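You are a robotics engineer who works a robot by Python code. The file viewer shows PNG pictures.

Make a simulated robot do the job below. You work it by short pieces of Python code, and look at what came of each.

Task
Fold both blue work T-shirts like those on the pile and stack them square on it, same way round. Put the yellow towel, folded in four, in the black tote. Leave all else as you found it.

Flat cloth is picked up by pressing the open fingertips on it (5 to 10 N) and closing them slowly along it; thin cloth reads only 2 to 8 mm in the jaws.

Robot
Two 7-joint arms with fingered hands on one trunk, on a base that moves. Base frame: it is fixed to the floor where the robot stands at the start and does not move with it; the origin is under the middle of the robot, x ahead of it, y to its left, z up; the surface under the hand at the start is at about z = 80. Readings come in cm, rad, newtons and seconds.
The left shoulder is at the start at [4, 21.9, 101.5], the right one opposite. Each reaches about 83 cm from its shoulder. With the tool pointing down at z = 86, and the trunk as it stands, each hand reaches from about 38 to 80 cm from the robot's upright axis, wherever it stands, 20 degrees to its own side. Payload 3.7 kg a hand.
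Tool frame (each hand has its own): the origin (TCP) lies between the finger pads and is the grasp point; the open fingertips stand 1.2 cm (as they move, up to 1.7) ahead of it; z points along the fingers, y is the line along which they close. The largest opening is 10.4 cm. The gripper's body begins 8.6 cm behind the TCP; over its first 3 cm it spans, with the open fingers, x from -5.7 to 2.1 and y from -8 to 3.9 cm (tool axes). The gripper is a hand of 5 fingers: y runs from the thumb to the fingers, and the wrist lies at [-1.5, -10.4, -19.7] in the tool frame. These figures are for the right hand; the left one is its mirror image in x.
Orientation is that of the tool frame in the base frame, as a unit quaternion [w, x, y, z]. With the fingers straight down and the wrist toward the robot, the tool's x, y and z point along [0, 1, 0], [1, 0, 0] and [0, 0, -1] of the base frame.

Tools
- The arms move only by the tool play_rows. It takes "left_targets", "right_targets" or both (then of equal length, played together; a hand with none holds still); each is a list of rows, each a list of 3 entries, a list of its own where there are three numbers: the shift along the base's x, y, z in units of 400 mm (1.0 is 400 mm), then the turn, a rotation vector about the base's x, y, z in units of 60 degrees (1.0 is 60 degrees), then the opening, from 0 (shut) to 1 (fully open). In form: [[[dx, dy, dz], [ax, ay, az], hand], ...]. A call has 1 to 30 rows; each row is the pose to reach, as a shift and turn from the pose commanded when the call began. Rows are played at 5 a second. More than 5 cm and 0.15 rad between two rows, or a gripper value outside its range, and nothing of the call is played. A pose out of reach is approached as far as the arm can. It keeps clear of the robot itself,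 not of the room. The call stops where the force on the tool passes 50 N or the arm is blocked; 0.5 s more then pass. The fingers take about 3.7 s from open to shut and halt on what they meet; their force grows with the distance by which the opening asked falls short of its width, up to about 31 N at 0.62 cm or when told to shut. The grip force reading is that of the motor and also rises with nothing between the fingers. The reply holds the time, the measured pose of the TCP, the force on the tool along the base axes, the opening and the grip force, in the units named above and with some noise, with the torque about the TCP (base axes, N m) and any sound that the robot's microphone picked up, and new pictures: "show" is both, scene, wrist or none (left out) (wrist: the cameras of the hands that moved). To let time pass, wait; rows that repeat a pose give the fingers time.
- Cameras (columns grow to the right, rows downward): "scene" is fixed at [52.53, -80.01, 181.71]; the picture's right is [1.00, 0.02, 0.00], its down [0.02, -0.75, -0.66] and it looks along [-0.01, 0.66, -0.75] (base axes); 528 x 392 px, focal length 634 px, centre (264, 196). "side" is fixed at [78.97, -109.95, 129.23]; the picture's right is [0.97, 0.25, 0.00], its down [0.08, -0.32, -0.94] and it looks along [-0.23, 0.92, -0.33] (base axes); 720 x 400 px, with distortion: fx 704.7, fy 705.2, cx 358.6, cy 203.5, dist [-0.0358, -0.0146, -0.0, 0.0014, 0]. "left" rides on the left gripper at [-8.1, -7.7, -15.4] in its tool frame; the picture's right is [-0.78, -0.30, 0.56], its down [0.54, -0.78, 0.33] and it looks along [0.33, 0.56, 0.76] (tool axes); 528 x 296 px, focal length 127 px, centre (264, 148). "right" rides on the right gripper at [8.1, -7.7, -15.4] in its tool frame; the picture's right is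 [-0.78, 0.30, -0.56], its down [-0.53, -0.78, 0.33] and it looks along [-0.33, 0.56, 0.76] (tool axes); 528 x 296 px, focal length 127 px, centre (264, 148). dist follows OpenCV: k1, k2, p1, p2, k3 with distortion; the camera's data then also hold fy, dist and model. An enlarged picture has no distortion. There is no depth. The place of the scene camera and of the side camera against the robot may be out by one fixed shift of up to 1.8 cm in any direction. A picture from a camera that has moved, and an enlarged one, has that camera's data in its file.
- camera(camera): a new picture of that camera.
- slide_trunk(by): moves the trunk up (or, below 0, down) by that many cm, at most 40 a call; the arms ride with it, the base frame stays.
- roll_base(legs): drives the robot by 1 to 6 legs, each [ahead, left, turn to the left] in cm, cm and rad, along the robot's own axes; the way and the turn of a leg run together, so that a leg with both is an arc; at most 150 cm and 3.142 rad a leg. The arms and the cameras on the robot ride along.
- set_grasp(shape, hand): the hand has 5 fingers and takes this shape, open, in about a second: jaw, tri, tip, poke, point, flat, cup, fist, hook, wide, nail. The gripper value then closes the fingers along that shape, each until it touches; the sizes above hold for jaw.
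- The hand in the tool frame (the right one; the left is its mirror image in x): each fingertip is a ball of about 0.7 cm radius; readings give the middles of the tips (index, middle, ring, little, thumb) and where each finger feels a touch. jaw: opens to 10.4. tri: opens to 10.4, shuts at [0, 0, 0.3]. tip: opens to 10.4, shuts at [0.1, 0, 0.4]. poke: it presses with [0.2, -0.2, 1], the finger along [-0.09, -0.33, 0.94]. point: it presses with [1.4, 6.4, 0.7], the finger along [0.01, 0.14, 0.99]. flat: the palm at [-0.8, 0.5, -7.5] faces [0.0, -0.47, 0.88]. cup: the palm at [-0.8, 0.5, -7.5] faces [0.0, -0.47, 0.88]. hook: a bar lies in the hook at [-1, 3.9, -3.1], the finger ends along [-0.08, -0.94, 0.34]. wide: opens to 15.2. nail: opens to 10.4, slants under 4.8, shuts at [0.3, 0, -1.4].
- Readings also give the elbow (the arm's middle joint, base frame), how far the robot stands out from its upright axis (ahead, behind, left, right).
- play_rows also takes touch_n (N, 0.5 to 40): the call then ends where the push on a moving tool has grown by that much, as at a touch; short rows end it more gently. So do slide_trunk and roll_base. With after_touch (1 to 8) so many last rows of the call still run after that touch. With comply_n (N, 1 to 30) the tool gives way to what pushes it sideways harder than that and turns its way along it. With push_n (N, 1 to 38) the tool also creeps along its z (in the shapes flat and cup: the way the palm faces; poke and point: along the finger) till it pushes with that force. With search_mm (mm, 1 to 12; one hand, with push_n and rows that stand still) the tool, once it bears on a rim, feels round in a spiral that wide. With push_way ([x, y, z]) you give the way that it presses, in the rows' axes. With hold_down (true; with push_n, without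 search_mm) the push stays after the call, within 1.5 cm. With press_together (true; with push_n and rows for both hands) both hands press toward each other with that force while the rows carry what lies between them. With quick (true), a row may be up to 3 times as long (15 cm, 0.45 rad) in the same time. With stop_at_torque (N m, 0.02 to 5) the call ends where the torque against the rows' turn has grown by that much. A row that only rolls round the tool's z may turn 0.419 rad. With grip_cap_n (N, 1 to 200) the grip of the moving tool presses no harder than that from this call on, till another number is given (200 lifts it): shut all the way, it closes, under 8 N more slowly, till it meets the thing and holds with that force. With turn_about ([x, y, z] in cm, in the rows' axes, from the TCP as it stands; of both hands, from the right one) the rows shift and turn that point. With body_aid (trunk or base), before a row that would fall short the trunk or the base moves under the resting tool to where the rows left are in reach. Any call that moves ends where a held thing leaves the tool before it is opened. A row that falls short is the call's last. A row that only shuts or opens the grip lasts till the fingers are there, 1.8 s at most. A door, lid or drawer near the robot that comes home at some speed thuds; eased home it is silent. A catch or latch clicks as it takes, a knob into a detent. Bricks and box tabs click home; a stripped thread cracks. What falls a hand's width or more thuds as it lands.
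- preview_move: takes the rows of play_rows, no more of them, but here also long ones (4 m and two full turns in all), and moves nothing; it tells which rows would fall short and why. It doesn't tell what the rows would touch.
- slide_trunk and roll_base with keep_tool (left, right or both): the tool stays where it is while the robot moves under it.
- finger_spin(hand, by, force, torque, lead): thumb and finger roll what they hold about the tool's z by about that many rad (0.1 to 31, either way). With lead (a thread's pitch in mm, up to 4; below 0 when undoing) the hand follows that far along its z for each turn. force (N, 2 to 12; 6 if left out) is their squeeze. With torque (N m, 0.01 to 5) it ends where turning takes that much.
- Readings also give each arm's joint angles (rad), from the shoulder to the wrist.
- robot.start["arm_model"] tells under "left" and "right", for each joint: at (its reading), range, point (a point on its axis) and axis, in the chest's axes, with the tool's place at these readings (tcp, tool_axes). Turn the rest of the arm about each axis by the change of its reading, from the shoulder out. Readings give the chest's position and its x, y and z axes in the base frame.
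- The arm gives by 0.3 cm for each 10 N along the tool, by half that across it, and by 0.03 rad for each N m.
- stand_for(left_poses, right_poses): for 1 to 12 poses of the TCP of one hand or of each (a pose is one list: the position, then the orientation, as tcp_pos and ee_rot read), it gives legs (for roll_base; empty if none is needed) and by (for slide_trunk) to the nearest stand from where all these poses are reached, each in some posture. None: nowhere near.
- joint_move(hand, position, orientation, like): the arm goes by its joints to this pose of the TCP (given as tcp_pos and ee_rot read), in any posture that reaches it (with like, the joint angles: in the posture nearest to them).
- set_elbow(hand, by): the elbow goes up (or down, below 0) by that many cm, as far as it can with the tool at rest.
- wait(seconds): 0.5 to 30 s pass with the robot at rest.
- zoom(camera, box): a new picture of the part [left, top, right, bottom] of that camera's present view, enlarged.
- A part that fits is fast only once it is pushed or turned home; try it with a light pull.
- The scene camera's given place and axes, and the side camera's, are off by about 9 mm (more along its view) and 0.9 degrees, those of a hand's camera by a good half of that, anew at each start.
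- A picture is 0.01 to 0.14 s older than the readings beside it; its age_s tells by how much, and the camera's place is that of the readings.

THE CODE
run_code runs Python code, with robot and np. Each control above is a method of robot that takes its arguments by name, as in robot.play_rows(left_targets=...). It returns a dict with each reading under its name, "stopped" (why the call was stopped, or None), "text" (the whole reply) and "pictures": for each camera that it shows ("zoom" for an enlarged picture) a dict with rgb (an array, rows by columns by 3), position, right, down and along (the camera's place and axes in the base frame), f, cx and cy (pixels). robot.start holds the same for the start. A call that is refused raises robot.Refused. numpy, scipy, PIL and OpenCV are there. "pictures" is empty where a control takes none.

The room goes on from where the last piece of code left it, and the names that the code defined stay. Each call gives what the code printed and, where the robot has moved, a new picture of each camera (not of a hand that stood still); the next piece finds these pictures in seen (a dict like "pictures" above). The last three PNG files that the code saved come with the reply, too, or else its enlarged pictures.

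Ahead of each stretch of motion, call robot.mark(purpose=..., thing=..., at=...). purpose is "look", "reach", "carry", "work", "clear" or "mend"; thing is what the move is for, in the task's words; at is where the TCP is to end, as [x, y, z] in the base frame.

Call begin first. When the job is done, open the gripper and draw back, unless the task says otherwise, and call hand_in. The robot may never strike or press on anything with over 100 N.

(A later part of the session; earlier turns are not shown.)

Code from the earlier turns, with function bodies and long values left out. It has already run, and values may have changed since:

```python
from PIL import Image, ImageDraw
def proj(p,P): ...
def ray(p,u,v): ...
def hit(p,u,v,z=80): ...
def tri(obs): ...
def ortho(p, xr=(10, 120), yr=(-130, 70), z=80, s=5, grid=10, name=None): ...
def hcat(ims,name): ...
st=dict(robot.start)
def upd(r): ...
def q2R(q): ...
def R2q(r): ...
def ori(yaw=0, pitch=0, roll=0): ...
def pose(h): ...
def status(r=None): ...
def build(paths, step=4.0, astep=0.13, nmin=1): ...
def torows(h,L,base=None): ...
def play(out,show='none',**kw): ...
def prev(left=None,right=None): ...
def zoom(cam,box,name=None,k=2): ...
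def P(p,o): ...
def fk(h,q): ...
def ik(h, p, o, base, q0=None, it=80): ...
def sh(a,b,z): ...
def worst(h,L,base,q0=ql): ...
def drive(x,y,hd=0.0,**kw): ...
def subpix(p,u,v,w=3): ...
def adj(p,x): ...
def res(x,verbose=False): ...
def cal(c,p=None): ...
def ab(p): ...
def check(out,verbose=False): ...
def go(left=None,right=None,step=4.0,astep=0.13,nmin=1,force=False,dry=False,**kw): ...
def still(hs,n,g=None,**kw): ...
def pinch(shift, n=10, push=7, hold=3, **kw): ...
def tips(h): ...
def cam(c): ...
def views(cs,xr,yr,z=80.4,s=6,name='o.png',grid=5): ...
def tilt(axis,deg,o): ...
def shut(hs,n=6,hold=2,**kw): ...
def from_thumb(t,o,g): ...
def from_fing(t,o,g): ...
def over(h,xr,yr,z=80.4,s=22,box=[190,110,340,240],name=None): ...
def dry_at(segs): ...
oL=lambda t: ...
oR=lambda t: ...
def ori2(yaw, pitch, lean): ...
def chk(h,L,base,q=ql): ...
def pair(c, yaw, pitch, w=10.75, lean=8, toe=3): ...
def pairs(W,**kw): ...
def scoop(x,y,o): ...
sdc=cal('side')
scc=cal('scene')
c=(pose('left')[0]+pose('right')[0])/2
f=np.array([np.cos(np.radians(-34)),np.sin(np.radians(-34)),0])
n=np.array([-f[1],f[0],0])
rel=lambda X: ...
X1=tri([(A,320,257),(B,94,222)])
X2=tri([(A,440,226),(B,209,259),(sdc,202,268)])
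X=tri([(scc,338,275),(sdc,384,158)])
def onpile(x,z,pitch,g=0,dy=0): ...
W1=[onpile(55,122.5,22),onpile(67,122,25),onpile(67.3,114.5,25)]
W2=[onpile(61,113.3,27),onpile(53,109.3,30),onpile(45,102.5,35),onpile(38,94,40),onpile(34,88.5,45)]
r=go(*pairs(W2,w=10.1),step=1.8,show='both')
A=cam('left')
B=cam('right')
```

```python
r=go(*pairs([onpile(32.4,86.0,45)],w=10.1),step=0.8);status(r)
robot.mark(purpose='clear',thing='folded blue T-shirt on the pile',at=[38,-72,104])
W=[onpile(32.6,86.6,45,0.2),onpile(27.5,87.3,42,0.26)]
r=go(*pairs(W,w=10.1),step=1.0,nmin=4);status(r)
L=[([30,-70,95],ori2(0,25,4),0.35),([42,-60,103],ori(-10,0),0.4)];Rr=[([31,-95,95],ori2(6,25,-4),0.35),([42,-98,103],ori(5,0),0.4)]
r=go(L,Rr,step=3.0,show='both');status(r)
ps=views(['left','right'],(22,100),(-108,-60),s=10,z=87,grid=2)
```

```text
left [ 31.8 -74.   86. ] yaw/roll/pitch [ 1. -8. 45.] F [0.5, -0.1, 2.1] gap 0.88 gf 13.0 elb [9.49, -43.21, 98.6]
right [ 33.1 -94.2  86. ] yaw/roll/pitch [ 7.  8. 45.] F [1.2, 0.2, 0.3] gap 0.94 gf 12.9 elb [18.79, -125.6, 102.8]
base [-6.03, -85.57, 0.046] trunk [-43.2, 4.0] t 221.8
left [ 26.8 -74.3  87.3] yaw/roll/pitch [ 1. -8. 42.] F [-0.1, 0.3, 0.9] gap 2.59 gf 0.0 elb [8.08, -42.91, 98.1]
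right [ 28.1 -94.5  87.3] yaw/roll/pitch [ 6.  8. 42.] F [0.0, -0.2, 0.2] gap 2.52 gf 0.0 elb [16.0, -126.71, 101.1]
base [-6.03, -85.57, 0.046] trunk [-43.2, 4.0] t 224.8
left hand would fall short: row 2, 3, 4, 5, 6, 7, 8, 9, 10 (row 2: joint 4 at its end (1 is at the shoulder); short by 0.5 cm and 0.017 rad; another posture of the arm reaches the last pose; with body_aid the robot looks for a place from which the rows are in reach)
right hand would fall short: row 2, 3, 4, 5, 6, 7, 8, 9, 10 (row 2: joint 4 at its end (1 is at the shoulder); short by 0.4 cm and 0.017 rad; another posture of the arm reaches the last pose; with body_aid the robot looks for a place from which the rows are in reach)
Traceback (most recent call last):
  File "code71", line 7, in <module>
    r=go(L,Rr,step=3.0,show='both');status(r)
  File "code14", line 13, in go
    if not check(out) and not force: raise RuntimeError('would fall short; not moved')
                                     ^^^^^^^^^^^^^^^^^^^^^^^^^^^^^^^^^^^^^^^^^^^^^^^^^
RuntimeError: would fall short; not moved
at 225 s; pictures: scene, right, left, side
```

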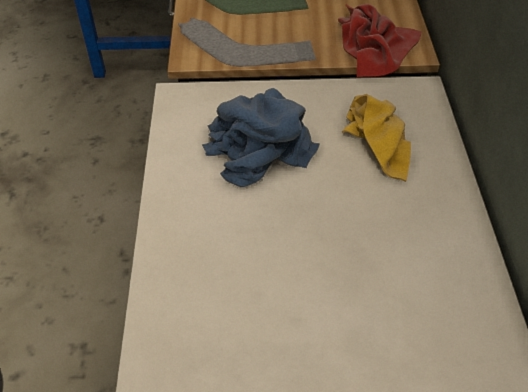

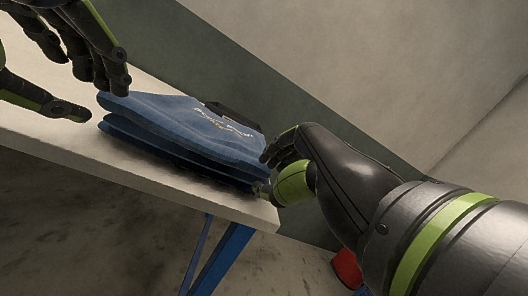

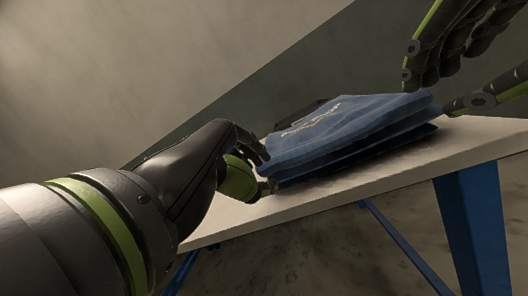

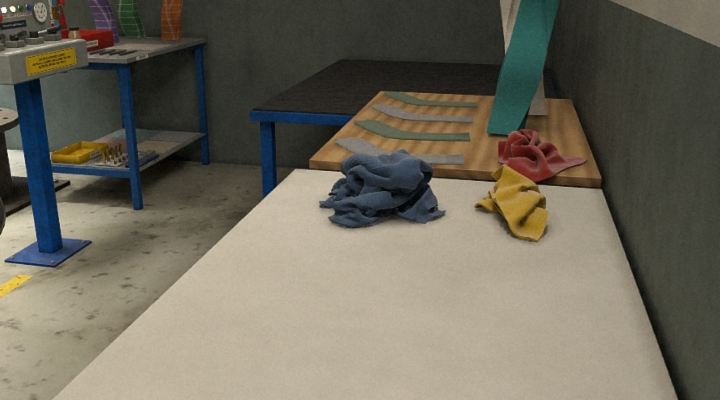

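```python
status()
cands=[([([28.5,-73,90.5],ori2(-8,22,8),0.3),([34,-68,96],ori2(-15,10,4),0.35),([44,-62,104],ori(-15,0),0.4)],
        [([29.5,-95.5,90.5],ori2(14,22,-8),0.3),([35,-98,96],ori2(18,10,-4),0.35),([44,-100,104],ori(15,0),0.4)]),
       ([([28,-71,90.5],ori2(-25,30,8),0.3),([35,-68,95],ori2(-25,15,4),0.35),([44,-62,104],ori(-15,0),0.4)],
        [([29,-97,90.5],ori2(30,30,-8),0.3),([36,-98,95],ori2(30,15,-4),0.35),([44,-100,104],ori(15,0),0.4)]),
       ([([29,-76,91],ori2(10,15,8),0.3),([36,-74,95],ori2(0,5,4),0.35),([44,-62,104],ori(-15,0),0.4)],
        [([30,-93,91],ori2(-4,15,-8),0.3),([37,-95,95],ori2(5,5,-4),0.35),([44,-100,104],ori(15,0),0.4)])]
for L,Rr in cands:
    if go(L,Rr,step=3.0,dry=True):
        r=go(L,Rr,step=3.0,show='both');status(r)
        ps=views(['left','right'],(22,100),(-108,-60),s=10,z=87,grid=2)
        break
```

```text
left [ 26.8 -74.3  87.3] yaw/roll/pitch [ 1. -8. 42.] F [-0.1, 0.3, 0.9] gap 2.59 gf 0.0 elb [8.08, -42.91, 98.1]
right [ 28.1 -94.5  87.3] yaw/roll/pitch [ 6.  8. 42.] F [0.0, -0.2, 0.2] gap 2.52 gf 0.0 elb [16.0, -126.71, 101.1]
base [-6.03, -85.57, 0.046] trunk [-43.2, 4.0] t 224.8
left hand would fall short: row 3, 4, 5, 6, 7, 8, 9, 10, 11 (row 3: joint 4 at its end (1 is at the shoulder); short by 0.4 cm and 0.035 rad; another posture of the arm reaches the last pose; with body_aid the robot looks for a place from which the rows are in reach)
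right hand would fall short: row 3, 4, 5, 6, 7, 8, 9, 10, 11, 12 (row 3: joint 4 at its end (1 is at the shoulder); short by 0.6 cm and 0.052 rad; another posture of the arm reaches the last pose; with body_aid the robot looks for a place from which the rows are in reach)
every row is in reach
left [ 44.  -62.1 104. ] yaw/roll/pitch [-15.  -0.  -0.] F [0.0, 0.4, -0.4] gap 3.95 gf 0.2 elb [13.61, -36.89, 124.3]
right [  44. -100.  104.] yaw/roll/pitch [15. -0. -0.] F [0.3, 0.0, 0.0] gap 3.95 gf 0.0 elb [19.5, -128.7, 130.6]
base [-6.03, -85.57, 0.046] trunk [-43.2, 4.0] t 227.8
at 228 s; pictures: scene, right, left, side, o.png
```

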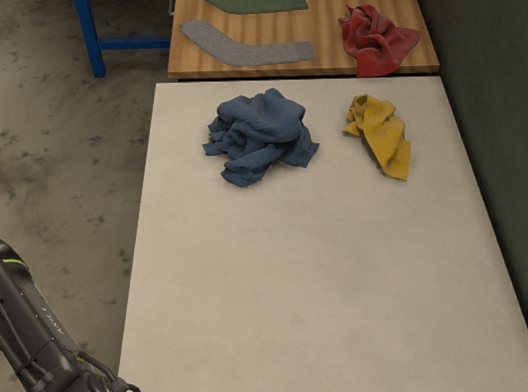

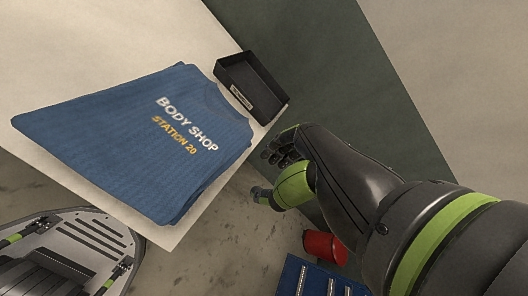

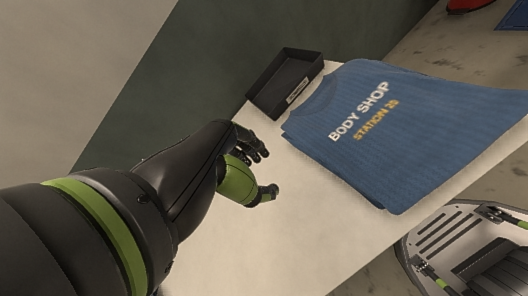

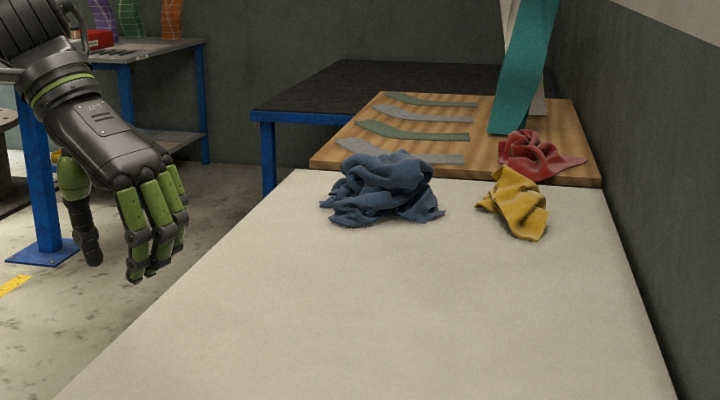

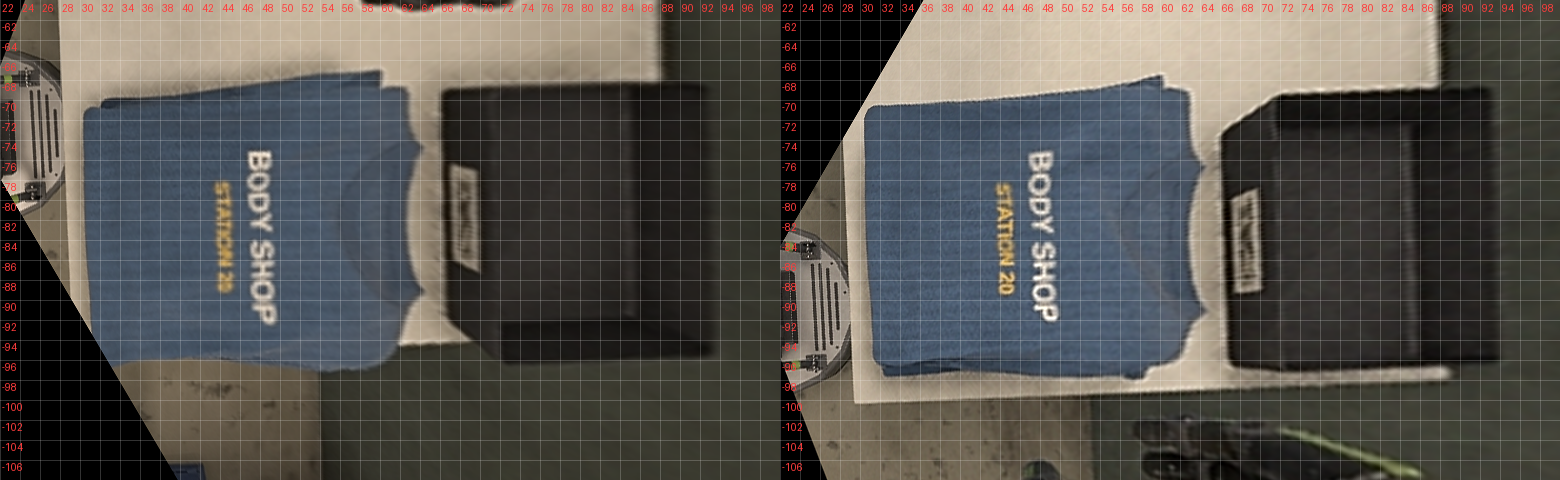

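```python
a=zoom('left',[260,40,528,230]);b=zoom('right',[0,40,300,240])
hcat([Image.fromarray(a['rgb']).resize((792,444)),Image.fromarray(b['rgb']).resize((792,444))],'a.png')
A=cal('left');B=cal('right')
print('B',tri([(A,333,137),(B,160,101)]),'P',tri([(A,384,87),(B,214,147)]))
hs1=cal('scene',zoom('scene',[195,82,330,192],'b.png'))
hs2=cal('side',zoom('side',[310,143,455,233],'c.png'))
```

```text
B (array([ 47.77665169, -75.62698171,  87.09171771]), [0.18223191559315519, 0.18223191559313376]) P (array([ 48.58869996, -91.13314747,  87.12041811]), [0.20098407275465174, 0.2009840727546553])
at 228 s; pictures: a.png, b.png, c.png
```

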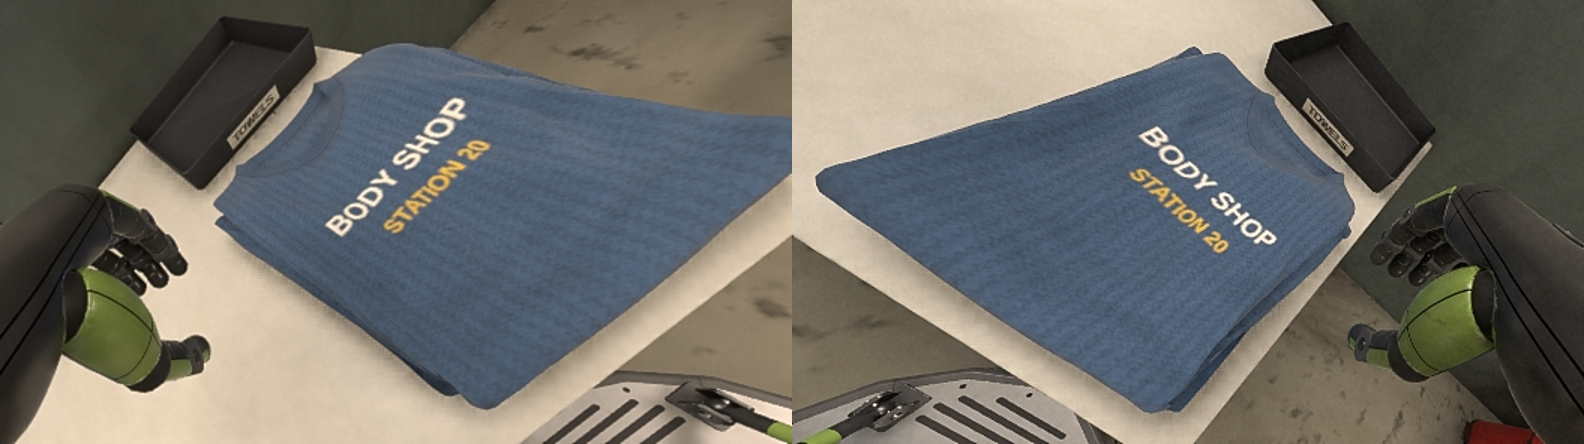

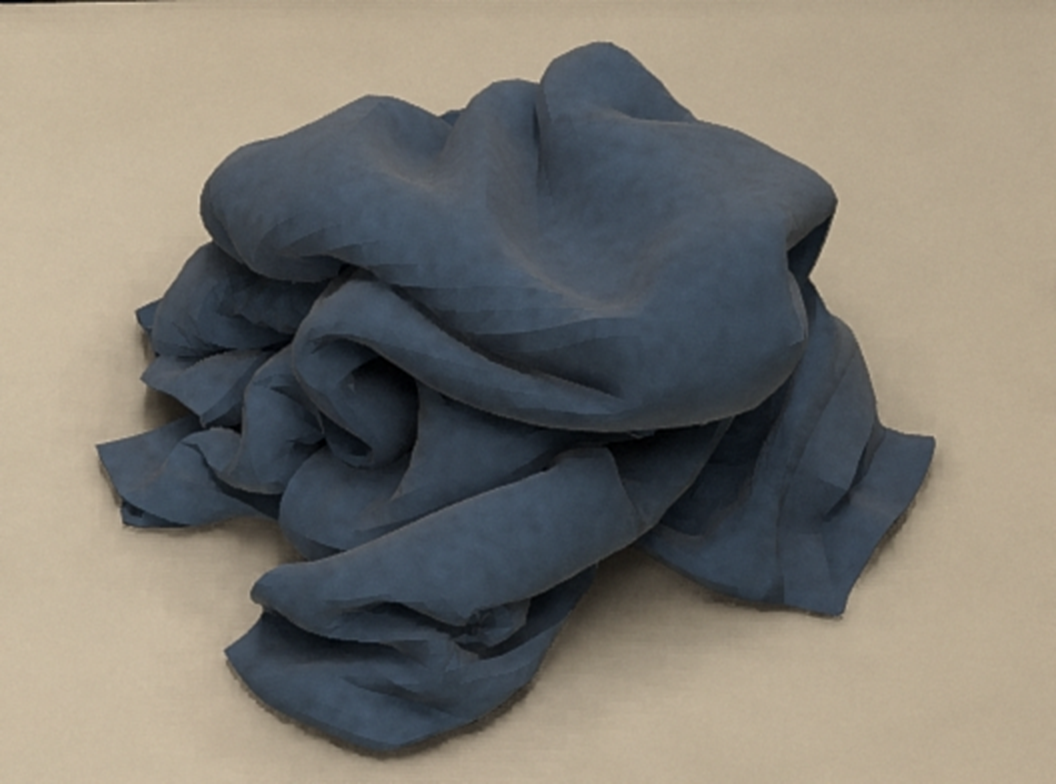

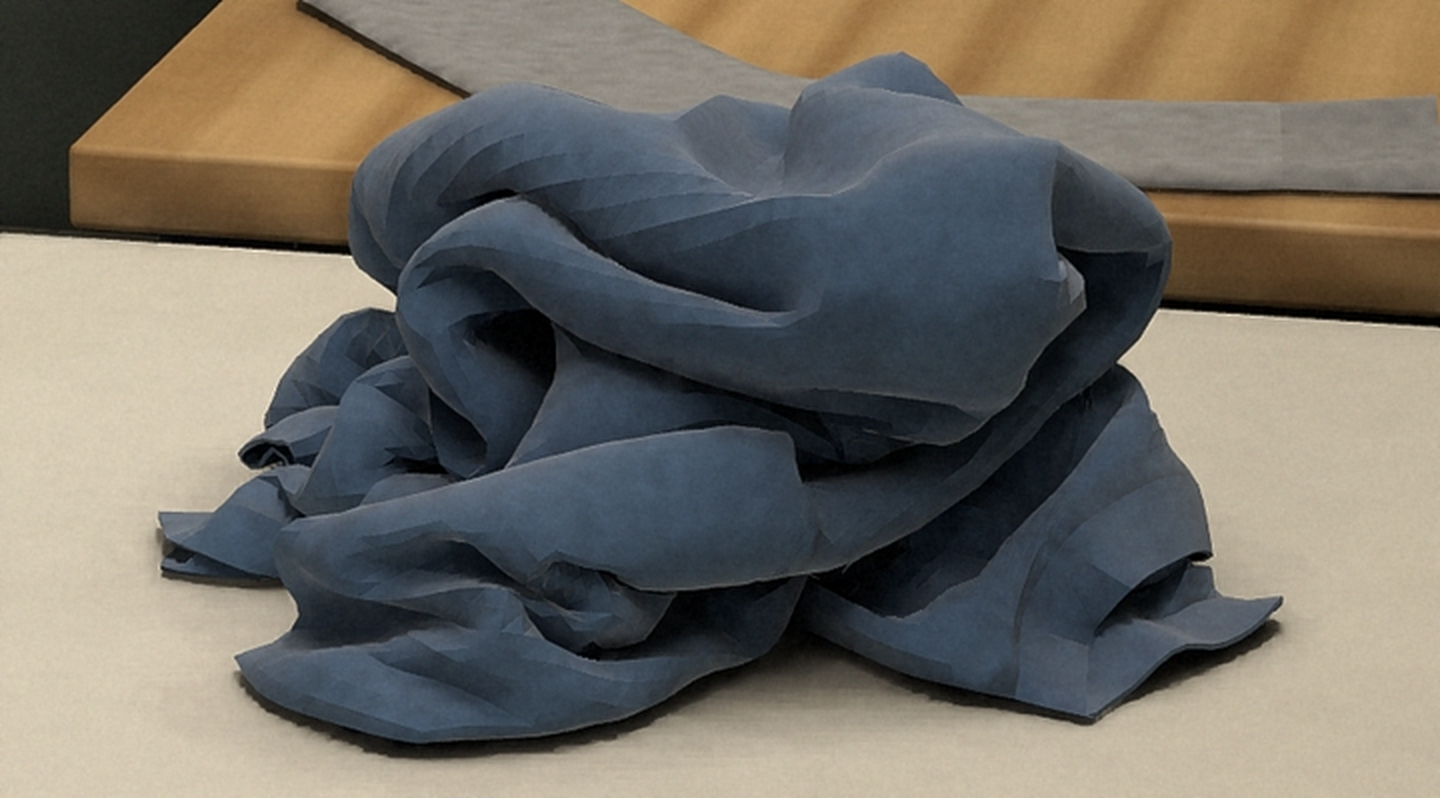

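```python
print('N1',tri([(hs1,840/2,615/2),(hs2,1095/2,720/2)]),'N2',tri([(hs1,935/2,437/2),(hs2,1283/2,597/2)]))
print('sh edge',tri([(hs1,650/2,552/2),(hs2,815/2,625/2)]),'tipA',tri([(hs1,225/2,652/2),(hs2,235/2,660/2)]),'tipB',tri([(hs1,97/2,445/2),(hs2,158/2,513/2)]))
print('seam',tri([(hs1,610/2,452/2),(hs2,792/2,435/2)]),tri([(hs1,640/2,532/2),(hs2,815/2,565/2)]))
robot.mark(purpose='reach',thing='crumpled blue T-shirt',at=[55,19,82])
r=drive(0,17,0.0);status(r)
zl=cal('left',zoom('left',[270,90,460,296],'a.png'));zr=cal('right',zoom('right',[60,40,260,240],'b.png'))
```

```text
N1 (array([59.30457656, 17.22975403, 80.03013435]), [0.07713637697754387, 0.07713637697755171]) N2 (array([62.48096696, 24.46329232, 80.7189551 ]), [0.0004335676545643425, 0.0004335676545553159])
sh edge (array([53.04222328, 18.45346352, 81.34674773]), [0.27751880617267993, 0.27751880617266467]) tipA (array([40.13437076, 15.25437612, 80.30797638]), [0.00045015443830784615, 0.0004501544382896548]) tipB (array([35.42244101, 24.36388854, 80.34641339]), [0.037376530625191, 0.03737653062519108])
seam (array([52.06442515, 18.78399223, 85.54532006]), [0.03362652105594134, 0.033626521055950286]) (array([52.91219754, 17.95392458, 82.863887  ]), [0.06268346448829924, 0.06268346448831609])
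left [ 49.9  38.7 104. ] yaw/roll/pitch [-17.  -0.  -0.] F [0.1, 0.4, -0.4] gap 3.95 gf 0.0 elb [20.49, 64.8, 124.29]
right [ 48.4   0.8 104. ] yaw/roll/pitch [13. -0. -0.] F [0.3, -0.2, 0.4] gap 3.95 gf 0.0 elb [22.89, -27.2, 130.49]
base [-1.14, 17.28, 0.015] trunk [-43.1, 4.0] t 233.4
at 233 s; pictures: scene, right, left, side, a.png, b.png
```

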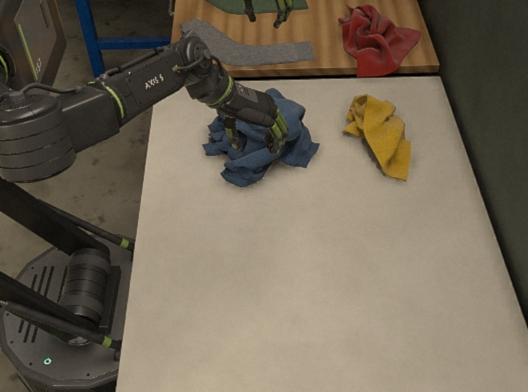

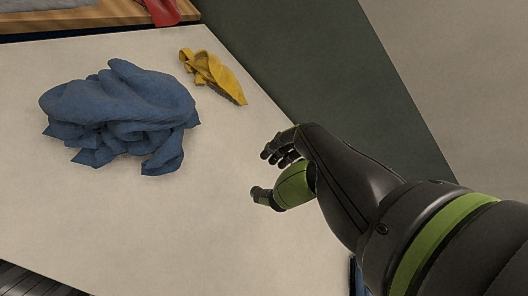

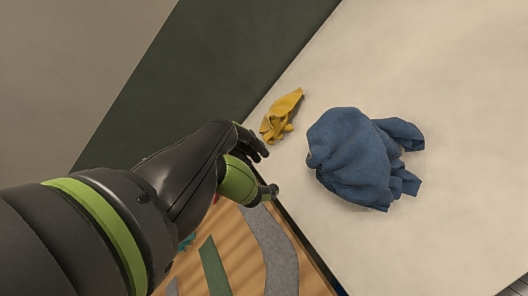

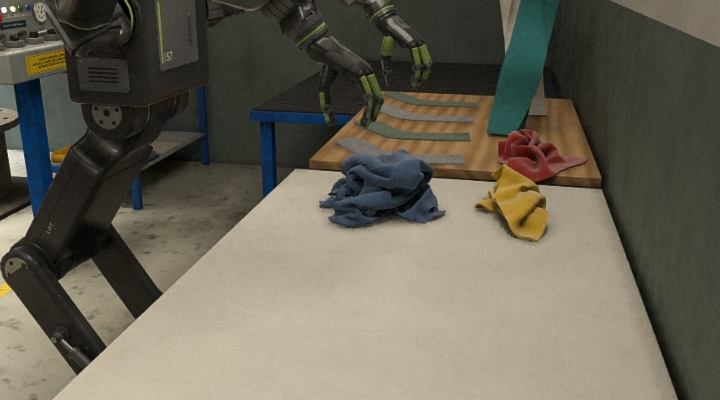

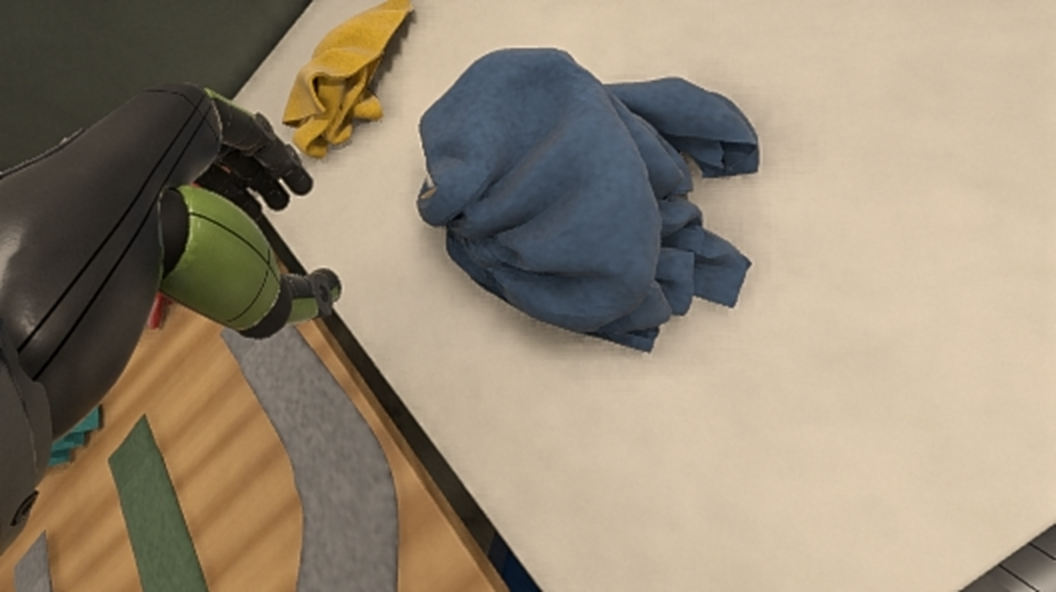

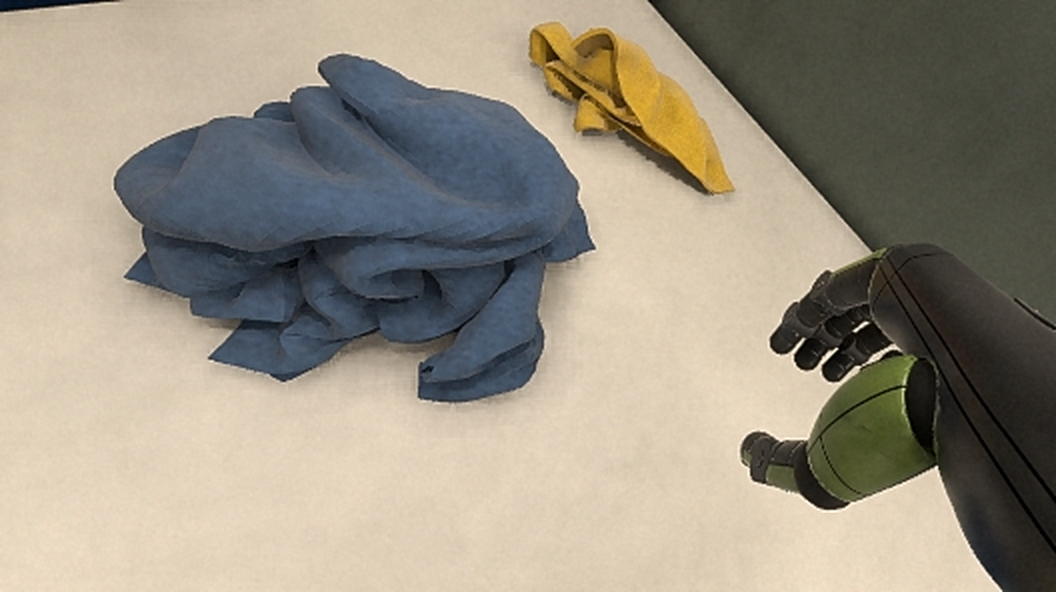

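```python
zr2=cal('right',zoom('right',[35,110,130,175],'a.png'));zl2=cal('left',zoom('left',[365,140,430,220],'b.png'));zs2=cal('side',zoom('side',[314,178,366,218],'c.png'))
```

```text
at 233 s; pictures: a.png, b.png, c.png
```

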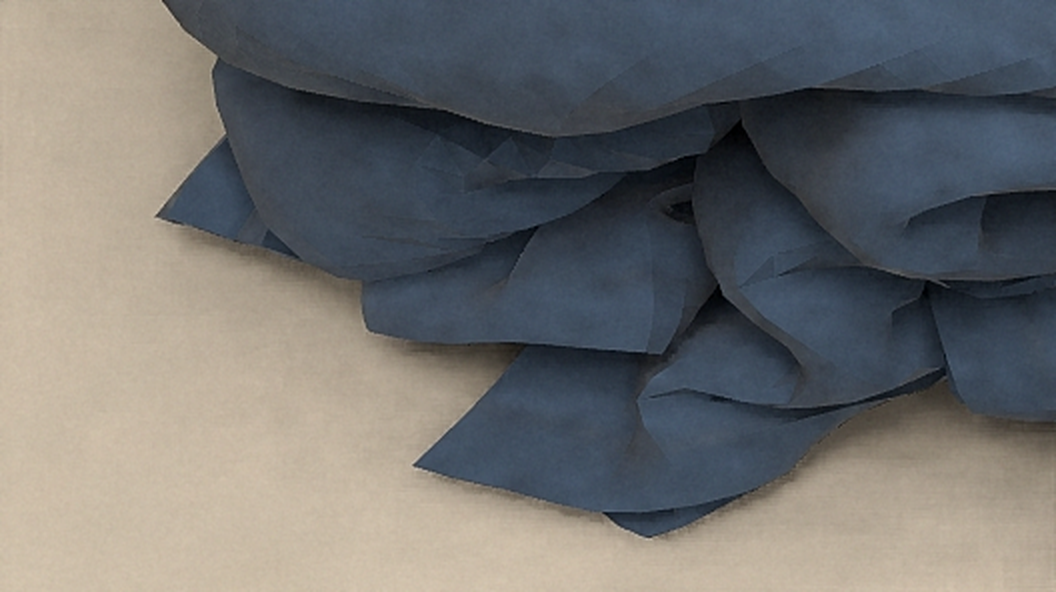

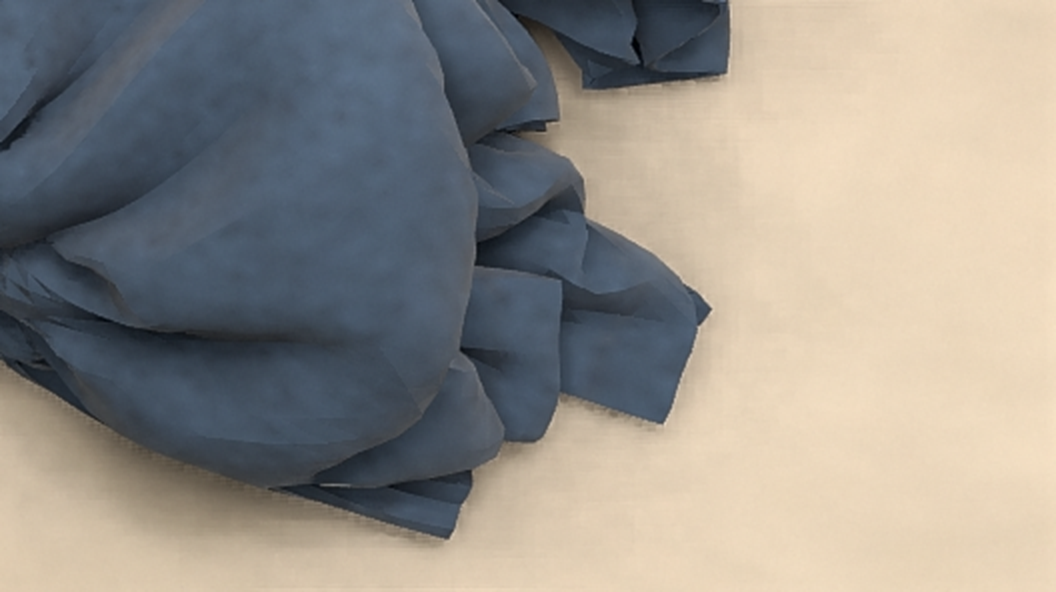

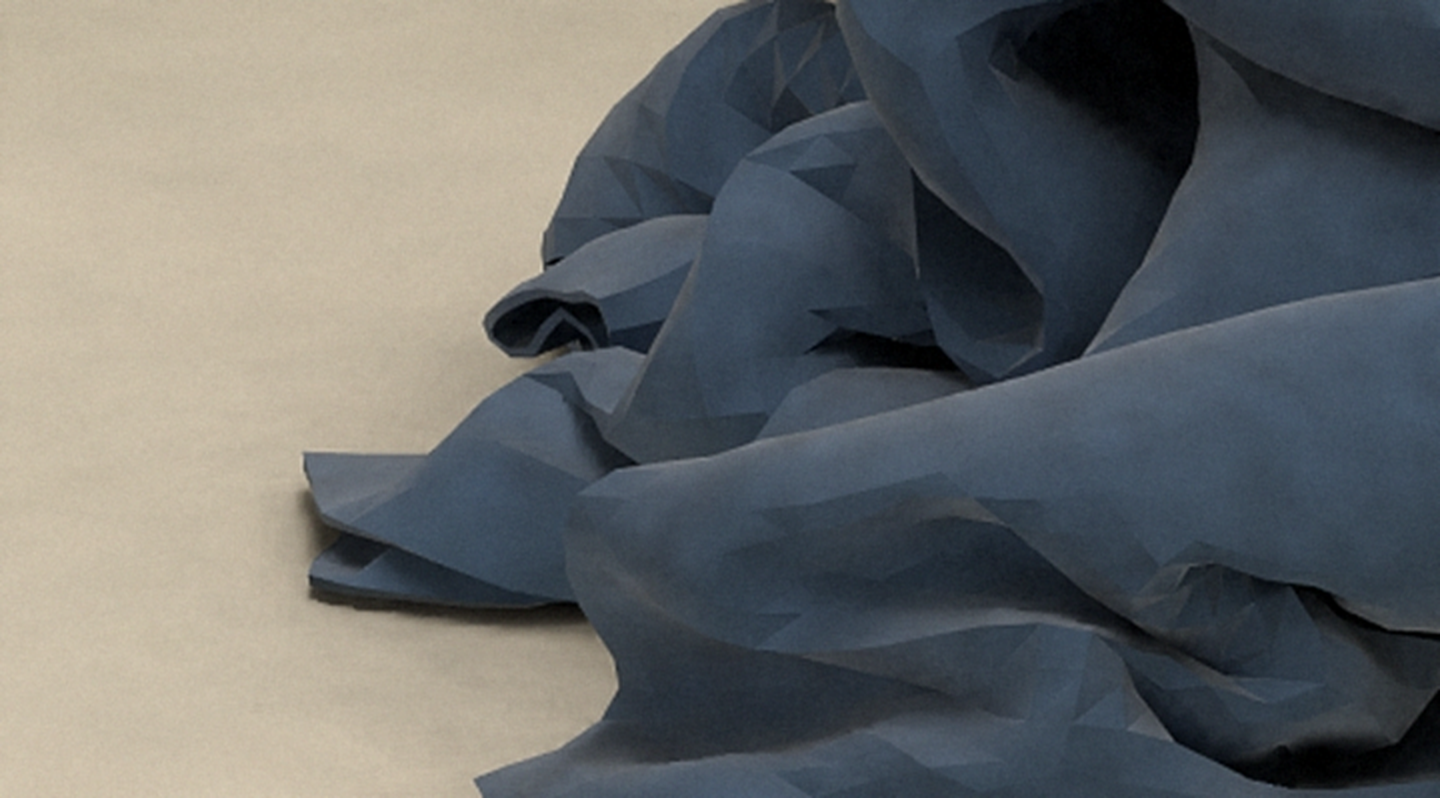

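```python
print('B',tri([(zr2,415/2,465/2),(zl2,665/2,423/2),(zs2,303/2,453/2)]))
print('B2',tri([(zr2,650/2,538/2),(zl2,712/2,310/2),(zs2,310/2,580/2)]))
print('ridge',tri([(zr2,638/2,400/2),(zs2,527/2,375/2)]))
robot.mark(purpose='reach',thing='a corner of the crumpled blue T-shirt',at=[38.6,23.3,81.4])
r=go(right=[([40,16,95],ori(10),0.38),([38.6,23.2,85.5],ori(5),0.38)],step=3.0,show='wrist');status(r)
over('right',(28,50),(14,34),z=80.8,s=30,box=[170,110,330,270],name='o.png');
```

```text
B (array([35.47918216, 24.63931924, 80.44903046]), [0.3224945710188082, 0.15939387641800423, 0.22437004122596388])
B2 (array([36.58165841, 21.36579867, 80.19891906]), [0.2722958214711274, 0.13253934672276643, 0.18388470564307466])
ridge (array([38.37666635, 23.39854304, 81.86489348]), [0.17205009780036395, 0.17205009780035235])
left [ 50.   38.6 104. ] yaw/roll/pitch [-17.  -0.  -0.] F [0.3, 0.2, -0.5] gap 3.95 gf 0.0 elb [20.49, 64.8, 124.29]
right [38.7 23.  85.5] yaw/roll/pitch [ 5. -0. -0.] F [0.2, -0.5, 0.7] gap 3.88 gf 0.1 elb [34.9, -5.51, 117.11]
base [-1.14, 17.24, 0.015] trunk [-43.1, 4.0] t 237.0
at 237 s; pictures: scene, right, side, o.png
```

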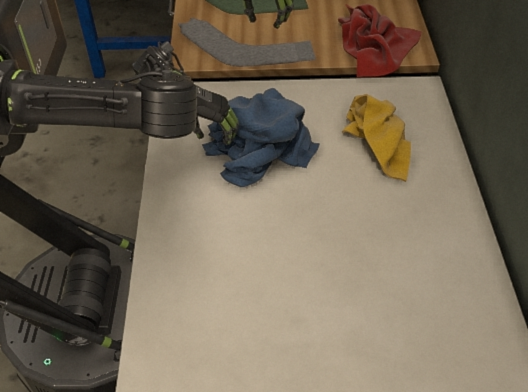

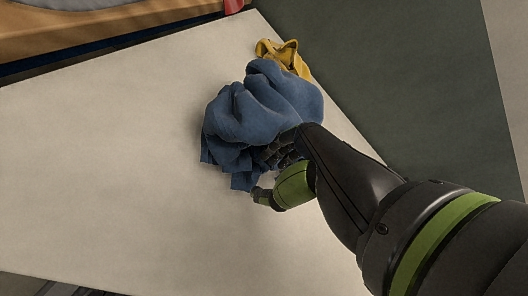

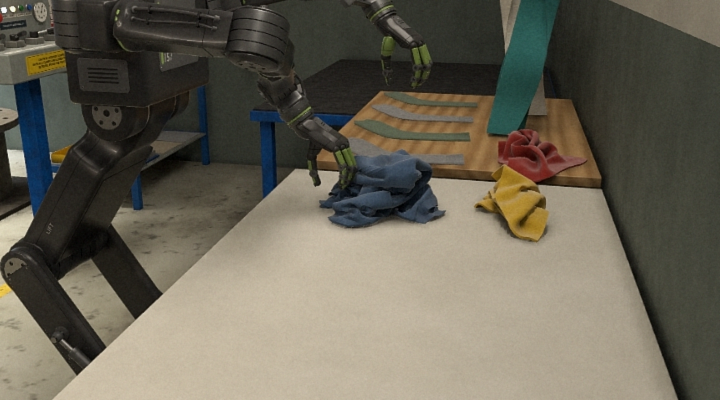

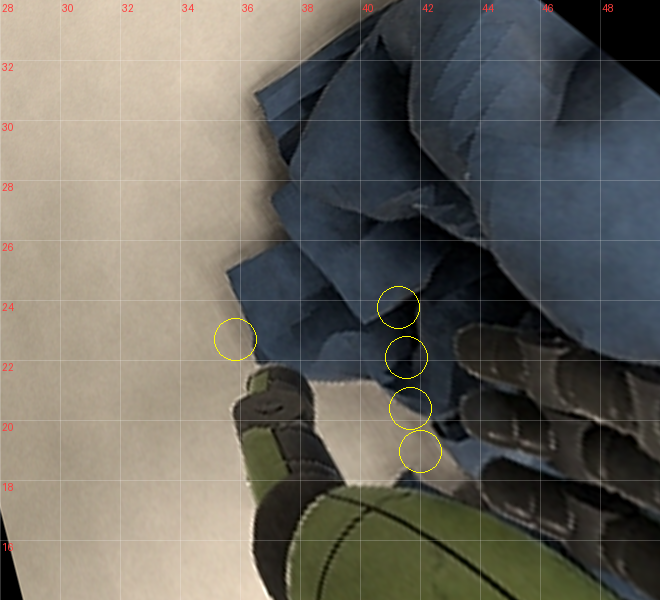

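```python
r=go(right=[([38.1,23.1,83.5],ori(-12),0.27),([38.2,23.1,82.0],ori(-14),0.27)],step=0.8,nmin=3)
r=still(['right'],6,push_n=5);status(r)
r=pinch({'right':0.3},n=6,hold=4,push=4,grip_cap_n=11,show='wrist');status(r);print(st['right_fingertips'])
zoom('right',[190,110,330,240],'a.png');
```

```text
left [ 49.9  38.6 104. ] yaw/roll/pitch [-17.  -0.  -0.] F [0.1, 0.2, -0.5] gap 3.95 gf 0.1 elb [20.5, 64.71, 124.37]
right [38.3 23.2 81.6] yaw/roll/pitch [-14.   0.   0.] F [0.1, 0.0, 3.9] gap 2.83 gf 0.0 elb [34.09, -2.19, 112.9]
base [-1.14, 17.24, 0.015] trunk [-43.1, 4.0] t 240.2
left [ 49.9  38.6 104. ] yaw/roll/pitch [-17.  -0.  -0.] F [0.1, 0.2, -0.4] gap 3.95 gf 0.0 elb [20.5, 64.71, 124.37]
right [38.4 23.2 81.3] yaw/roll/pitch [-14.   0.   0.] F [0.3, -0.6, 3.4] gap 0.77 gf 11.0 elb [34.11, -2.2, 112.69]
base [-1.14, 17.24, 0.015] trunk [-43.1, 4.0] t 243.8
[[0.51, 0.8, 0.2], [-1.13, 0.82, 0.14], [-2.83, 0.61, 0.02], [-4.24, 0.75, -1.21], [-0.02, -0.08, -0.15]]
at 244 s; pictures: scene, right, side, a.png
```

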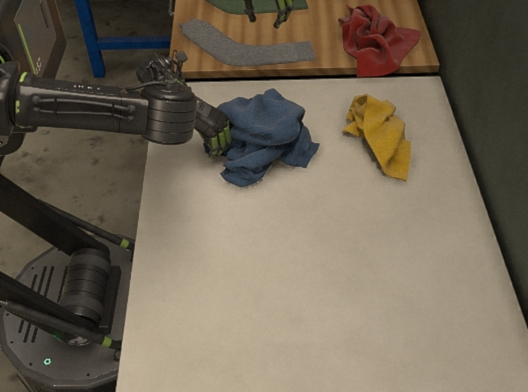

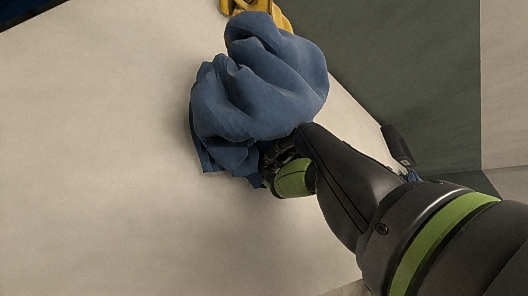

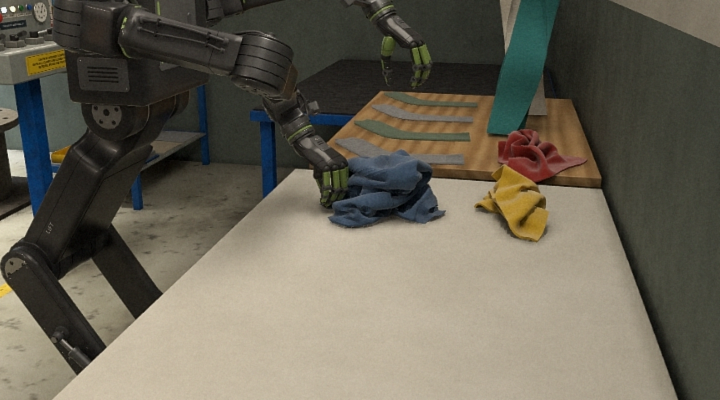

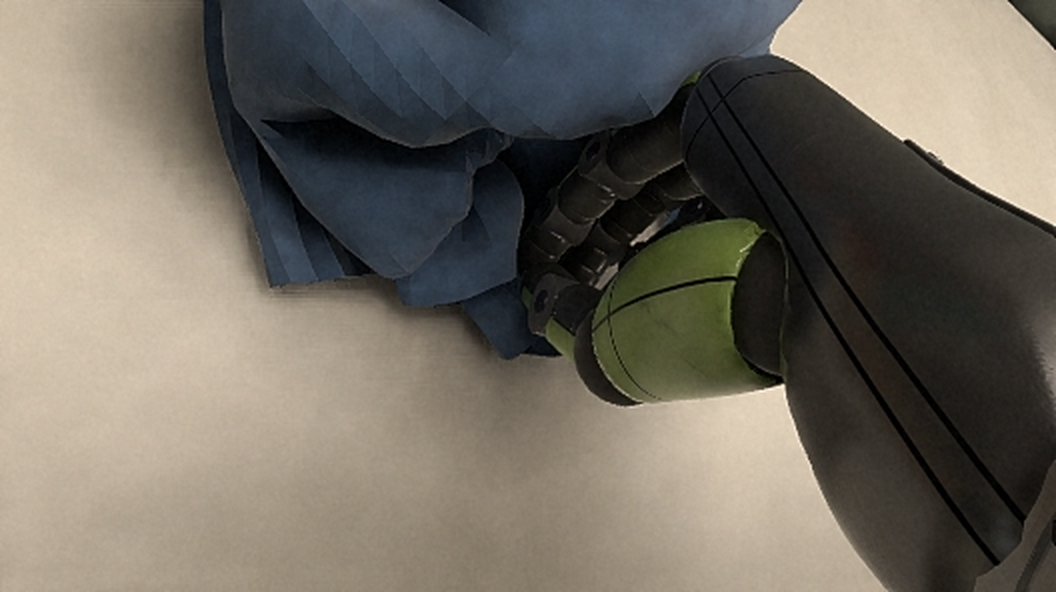

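```python
r=go(right=[([38.0,22.6,84.5],ori(-14),0)],step=1.0,grip_cap_n=8,show='wrist');status(r);print(st['right_fingertips'])
zoom('right',[190,110,330,240],'a.png');
```

```text
STOPPED: stopped in row 4 (right hand): the held thing left the tool; the commanded pose is now the measured one
left [ 50.   38.6 104. ] yaw/roll/pitch [-17.  -0.  -0.] F [0.1, 0.2, -0.5] gap 3.95 gf 0.0 elb [20.48, 64.79, 124.4]
right [38.1 22.7 83.6] yaw/roll/pitch [-14.  -0.   0.] F [0.3, -0.4, 0.2] gap 0.0 gf 2.4 elb [34.4, -2.92, 113.81]
base [-1.14, 17.24, 0.015] trunk [-43.2, 3.9] t 244.8
[[0.59, 0.76, 0.36], [-1.11, 0.58, 0.35], [-2.81, 0.14, 0.0], [-4.27, 0.35, -1.3], [-0.08, -0.56, 0.17]]
at 245 s; pictures: scene, right, side, a.png
```

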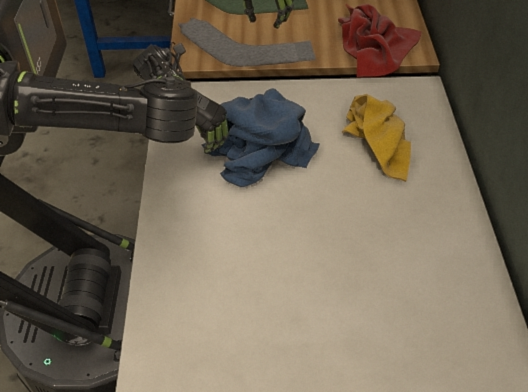

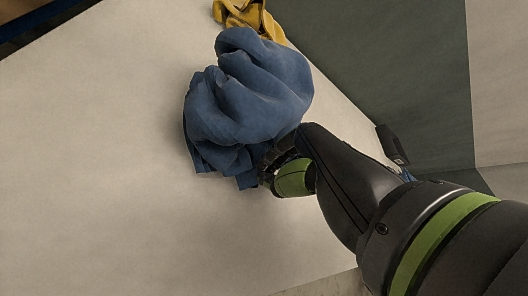

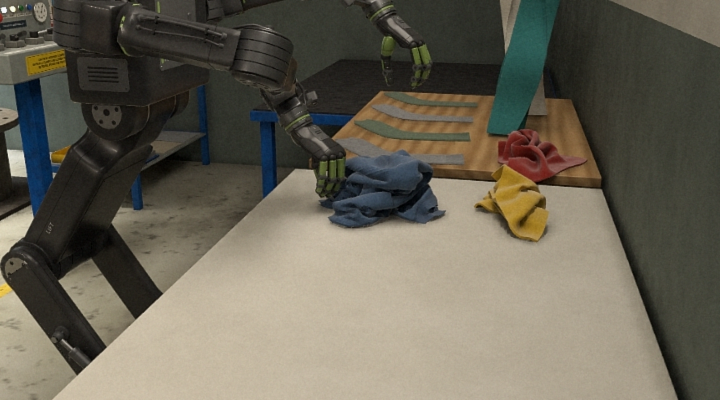

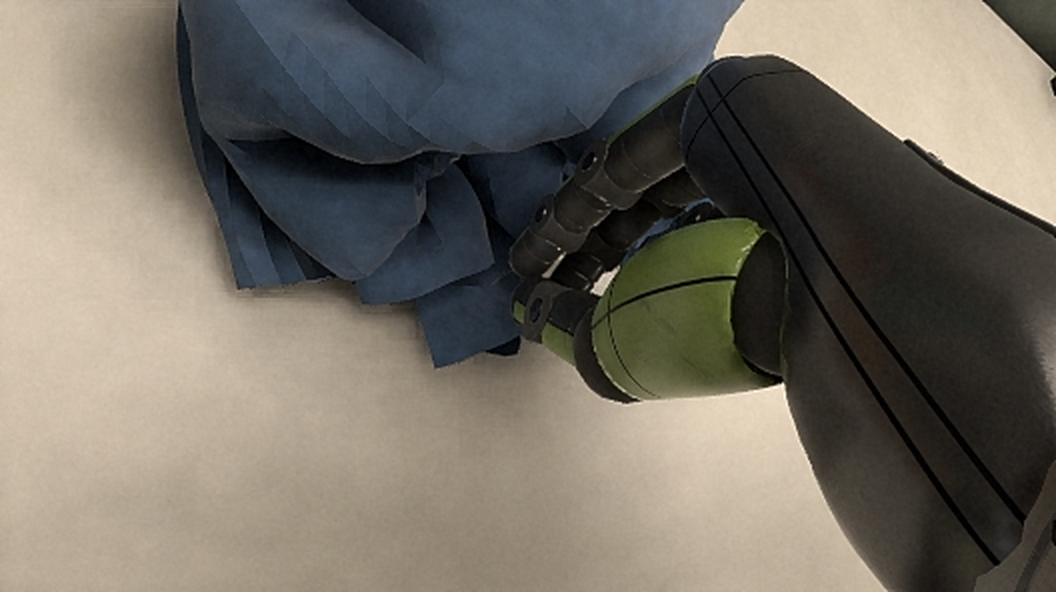

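```python
robot.mark(purpose='mend',thing='a corner of the crumpled blue T-shirt',at=[39,23,81.6])
r=go(right=[([38.8,23.0,84.6],ori(-8,8),0.46)],nmin=5);status(r)
over('right',(28,50),(14,34),z=80.8,s=30,box=[170,110,330,270],name='o.png');
```

```text
left [ 50.   38.6 104. ] yaw/roll/pitch [-17.  -0.  -0.] F [0.1, 0.2, -0.5] gap 3.95 gf 0.1 elb [20.5, 64.69, 124.4]
right [38.8 23.  84.6] yaw/roll/pitch [-8. -0.  8.] F [0.2, -0.4, 0.2] gap 4.51 gf 0.0 elb [34.5, -2.12, 114.7]
base [-1.14, 17.24, 0.015] trunk [-43.2, 3.9] t 246.3
at 247 s; pictures: scene, right, side, o.png
```

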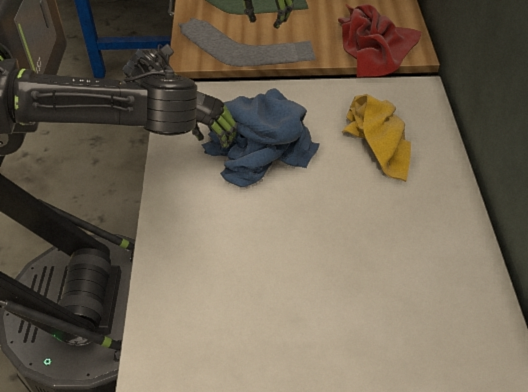

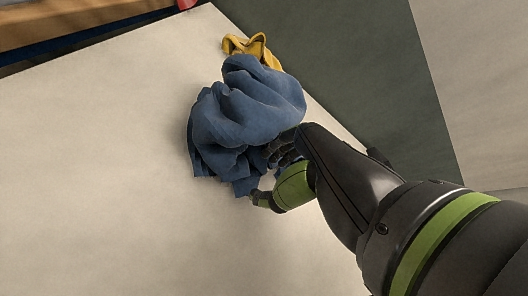

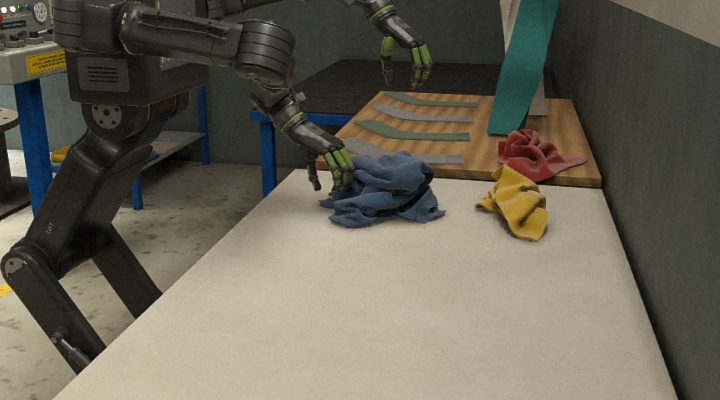

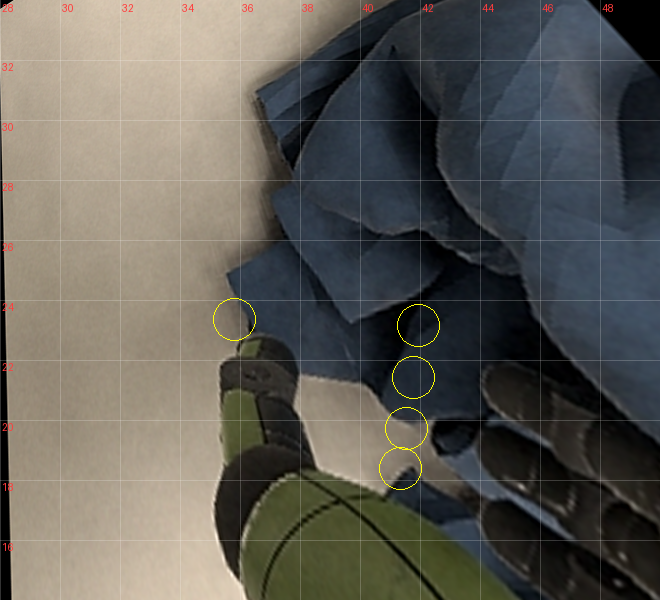

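```python
r=go(right=[([39.8,23.3,82.4],ori(-8,8),0.46)],step=0.8)
r=still(['right'],7,push_n=7);status(r);print(st['right_moment'])
r=pinch({'right':0.0},n=9,hold=4,push=5.5,grip_cap_n=12,show='wrist');status(r);print(st['right_fingertips'])
zoom('right',[190,110,330,240],'a.png');
```

```text
left [ 49.9  38.6 104. ] yaw/roll/pitch [-17.  -0.  -0.] F [0.1, 0.3, -0.5] gap 3.95 gf 0.1 elb [20.5, 64.69, 124.4]
right [39.8 23.3 81.9] yaw/roll/pitch [-8.  0.  8.] F [-0.3, -0.6, 4.9] gap 4.76 gf 0.0 elb [33.91, -2.3, 111.91]
base [-1.14, 17.24, 0.015] trunk [-43.2, 3.9] t 249.4
[0.09, -0.02, 0.06]
left [ 49.9  38.6 104. ] yaw/roll/pitch [-17.  -0.  -0.] F [0.1, 0.2, -0.5] gap 3.95 gf 0.2 elb [20.5, 64.69, 124.4]
right [40.  23.3 81.6] yaw/roll/pitch [-8.  0.  8.] F [1.3, -0.9, 6.3] gap 1.15 gf 11.6 elb [33.9, -2.31, 111.59]
base [-1.14, 17.24, 0.015] trunk [-43.2, 3.9] t 254.2
[[0.6, 1.09, 0.26], [-1.26, 1.34, 0.37], [-2.78, 0.88, -0.04], [-4.2, 0.98, -1.17], [0.07, -0.47, -0.01]]
at 254 s; pictures: scene, right, side, a.png
```

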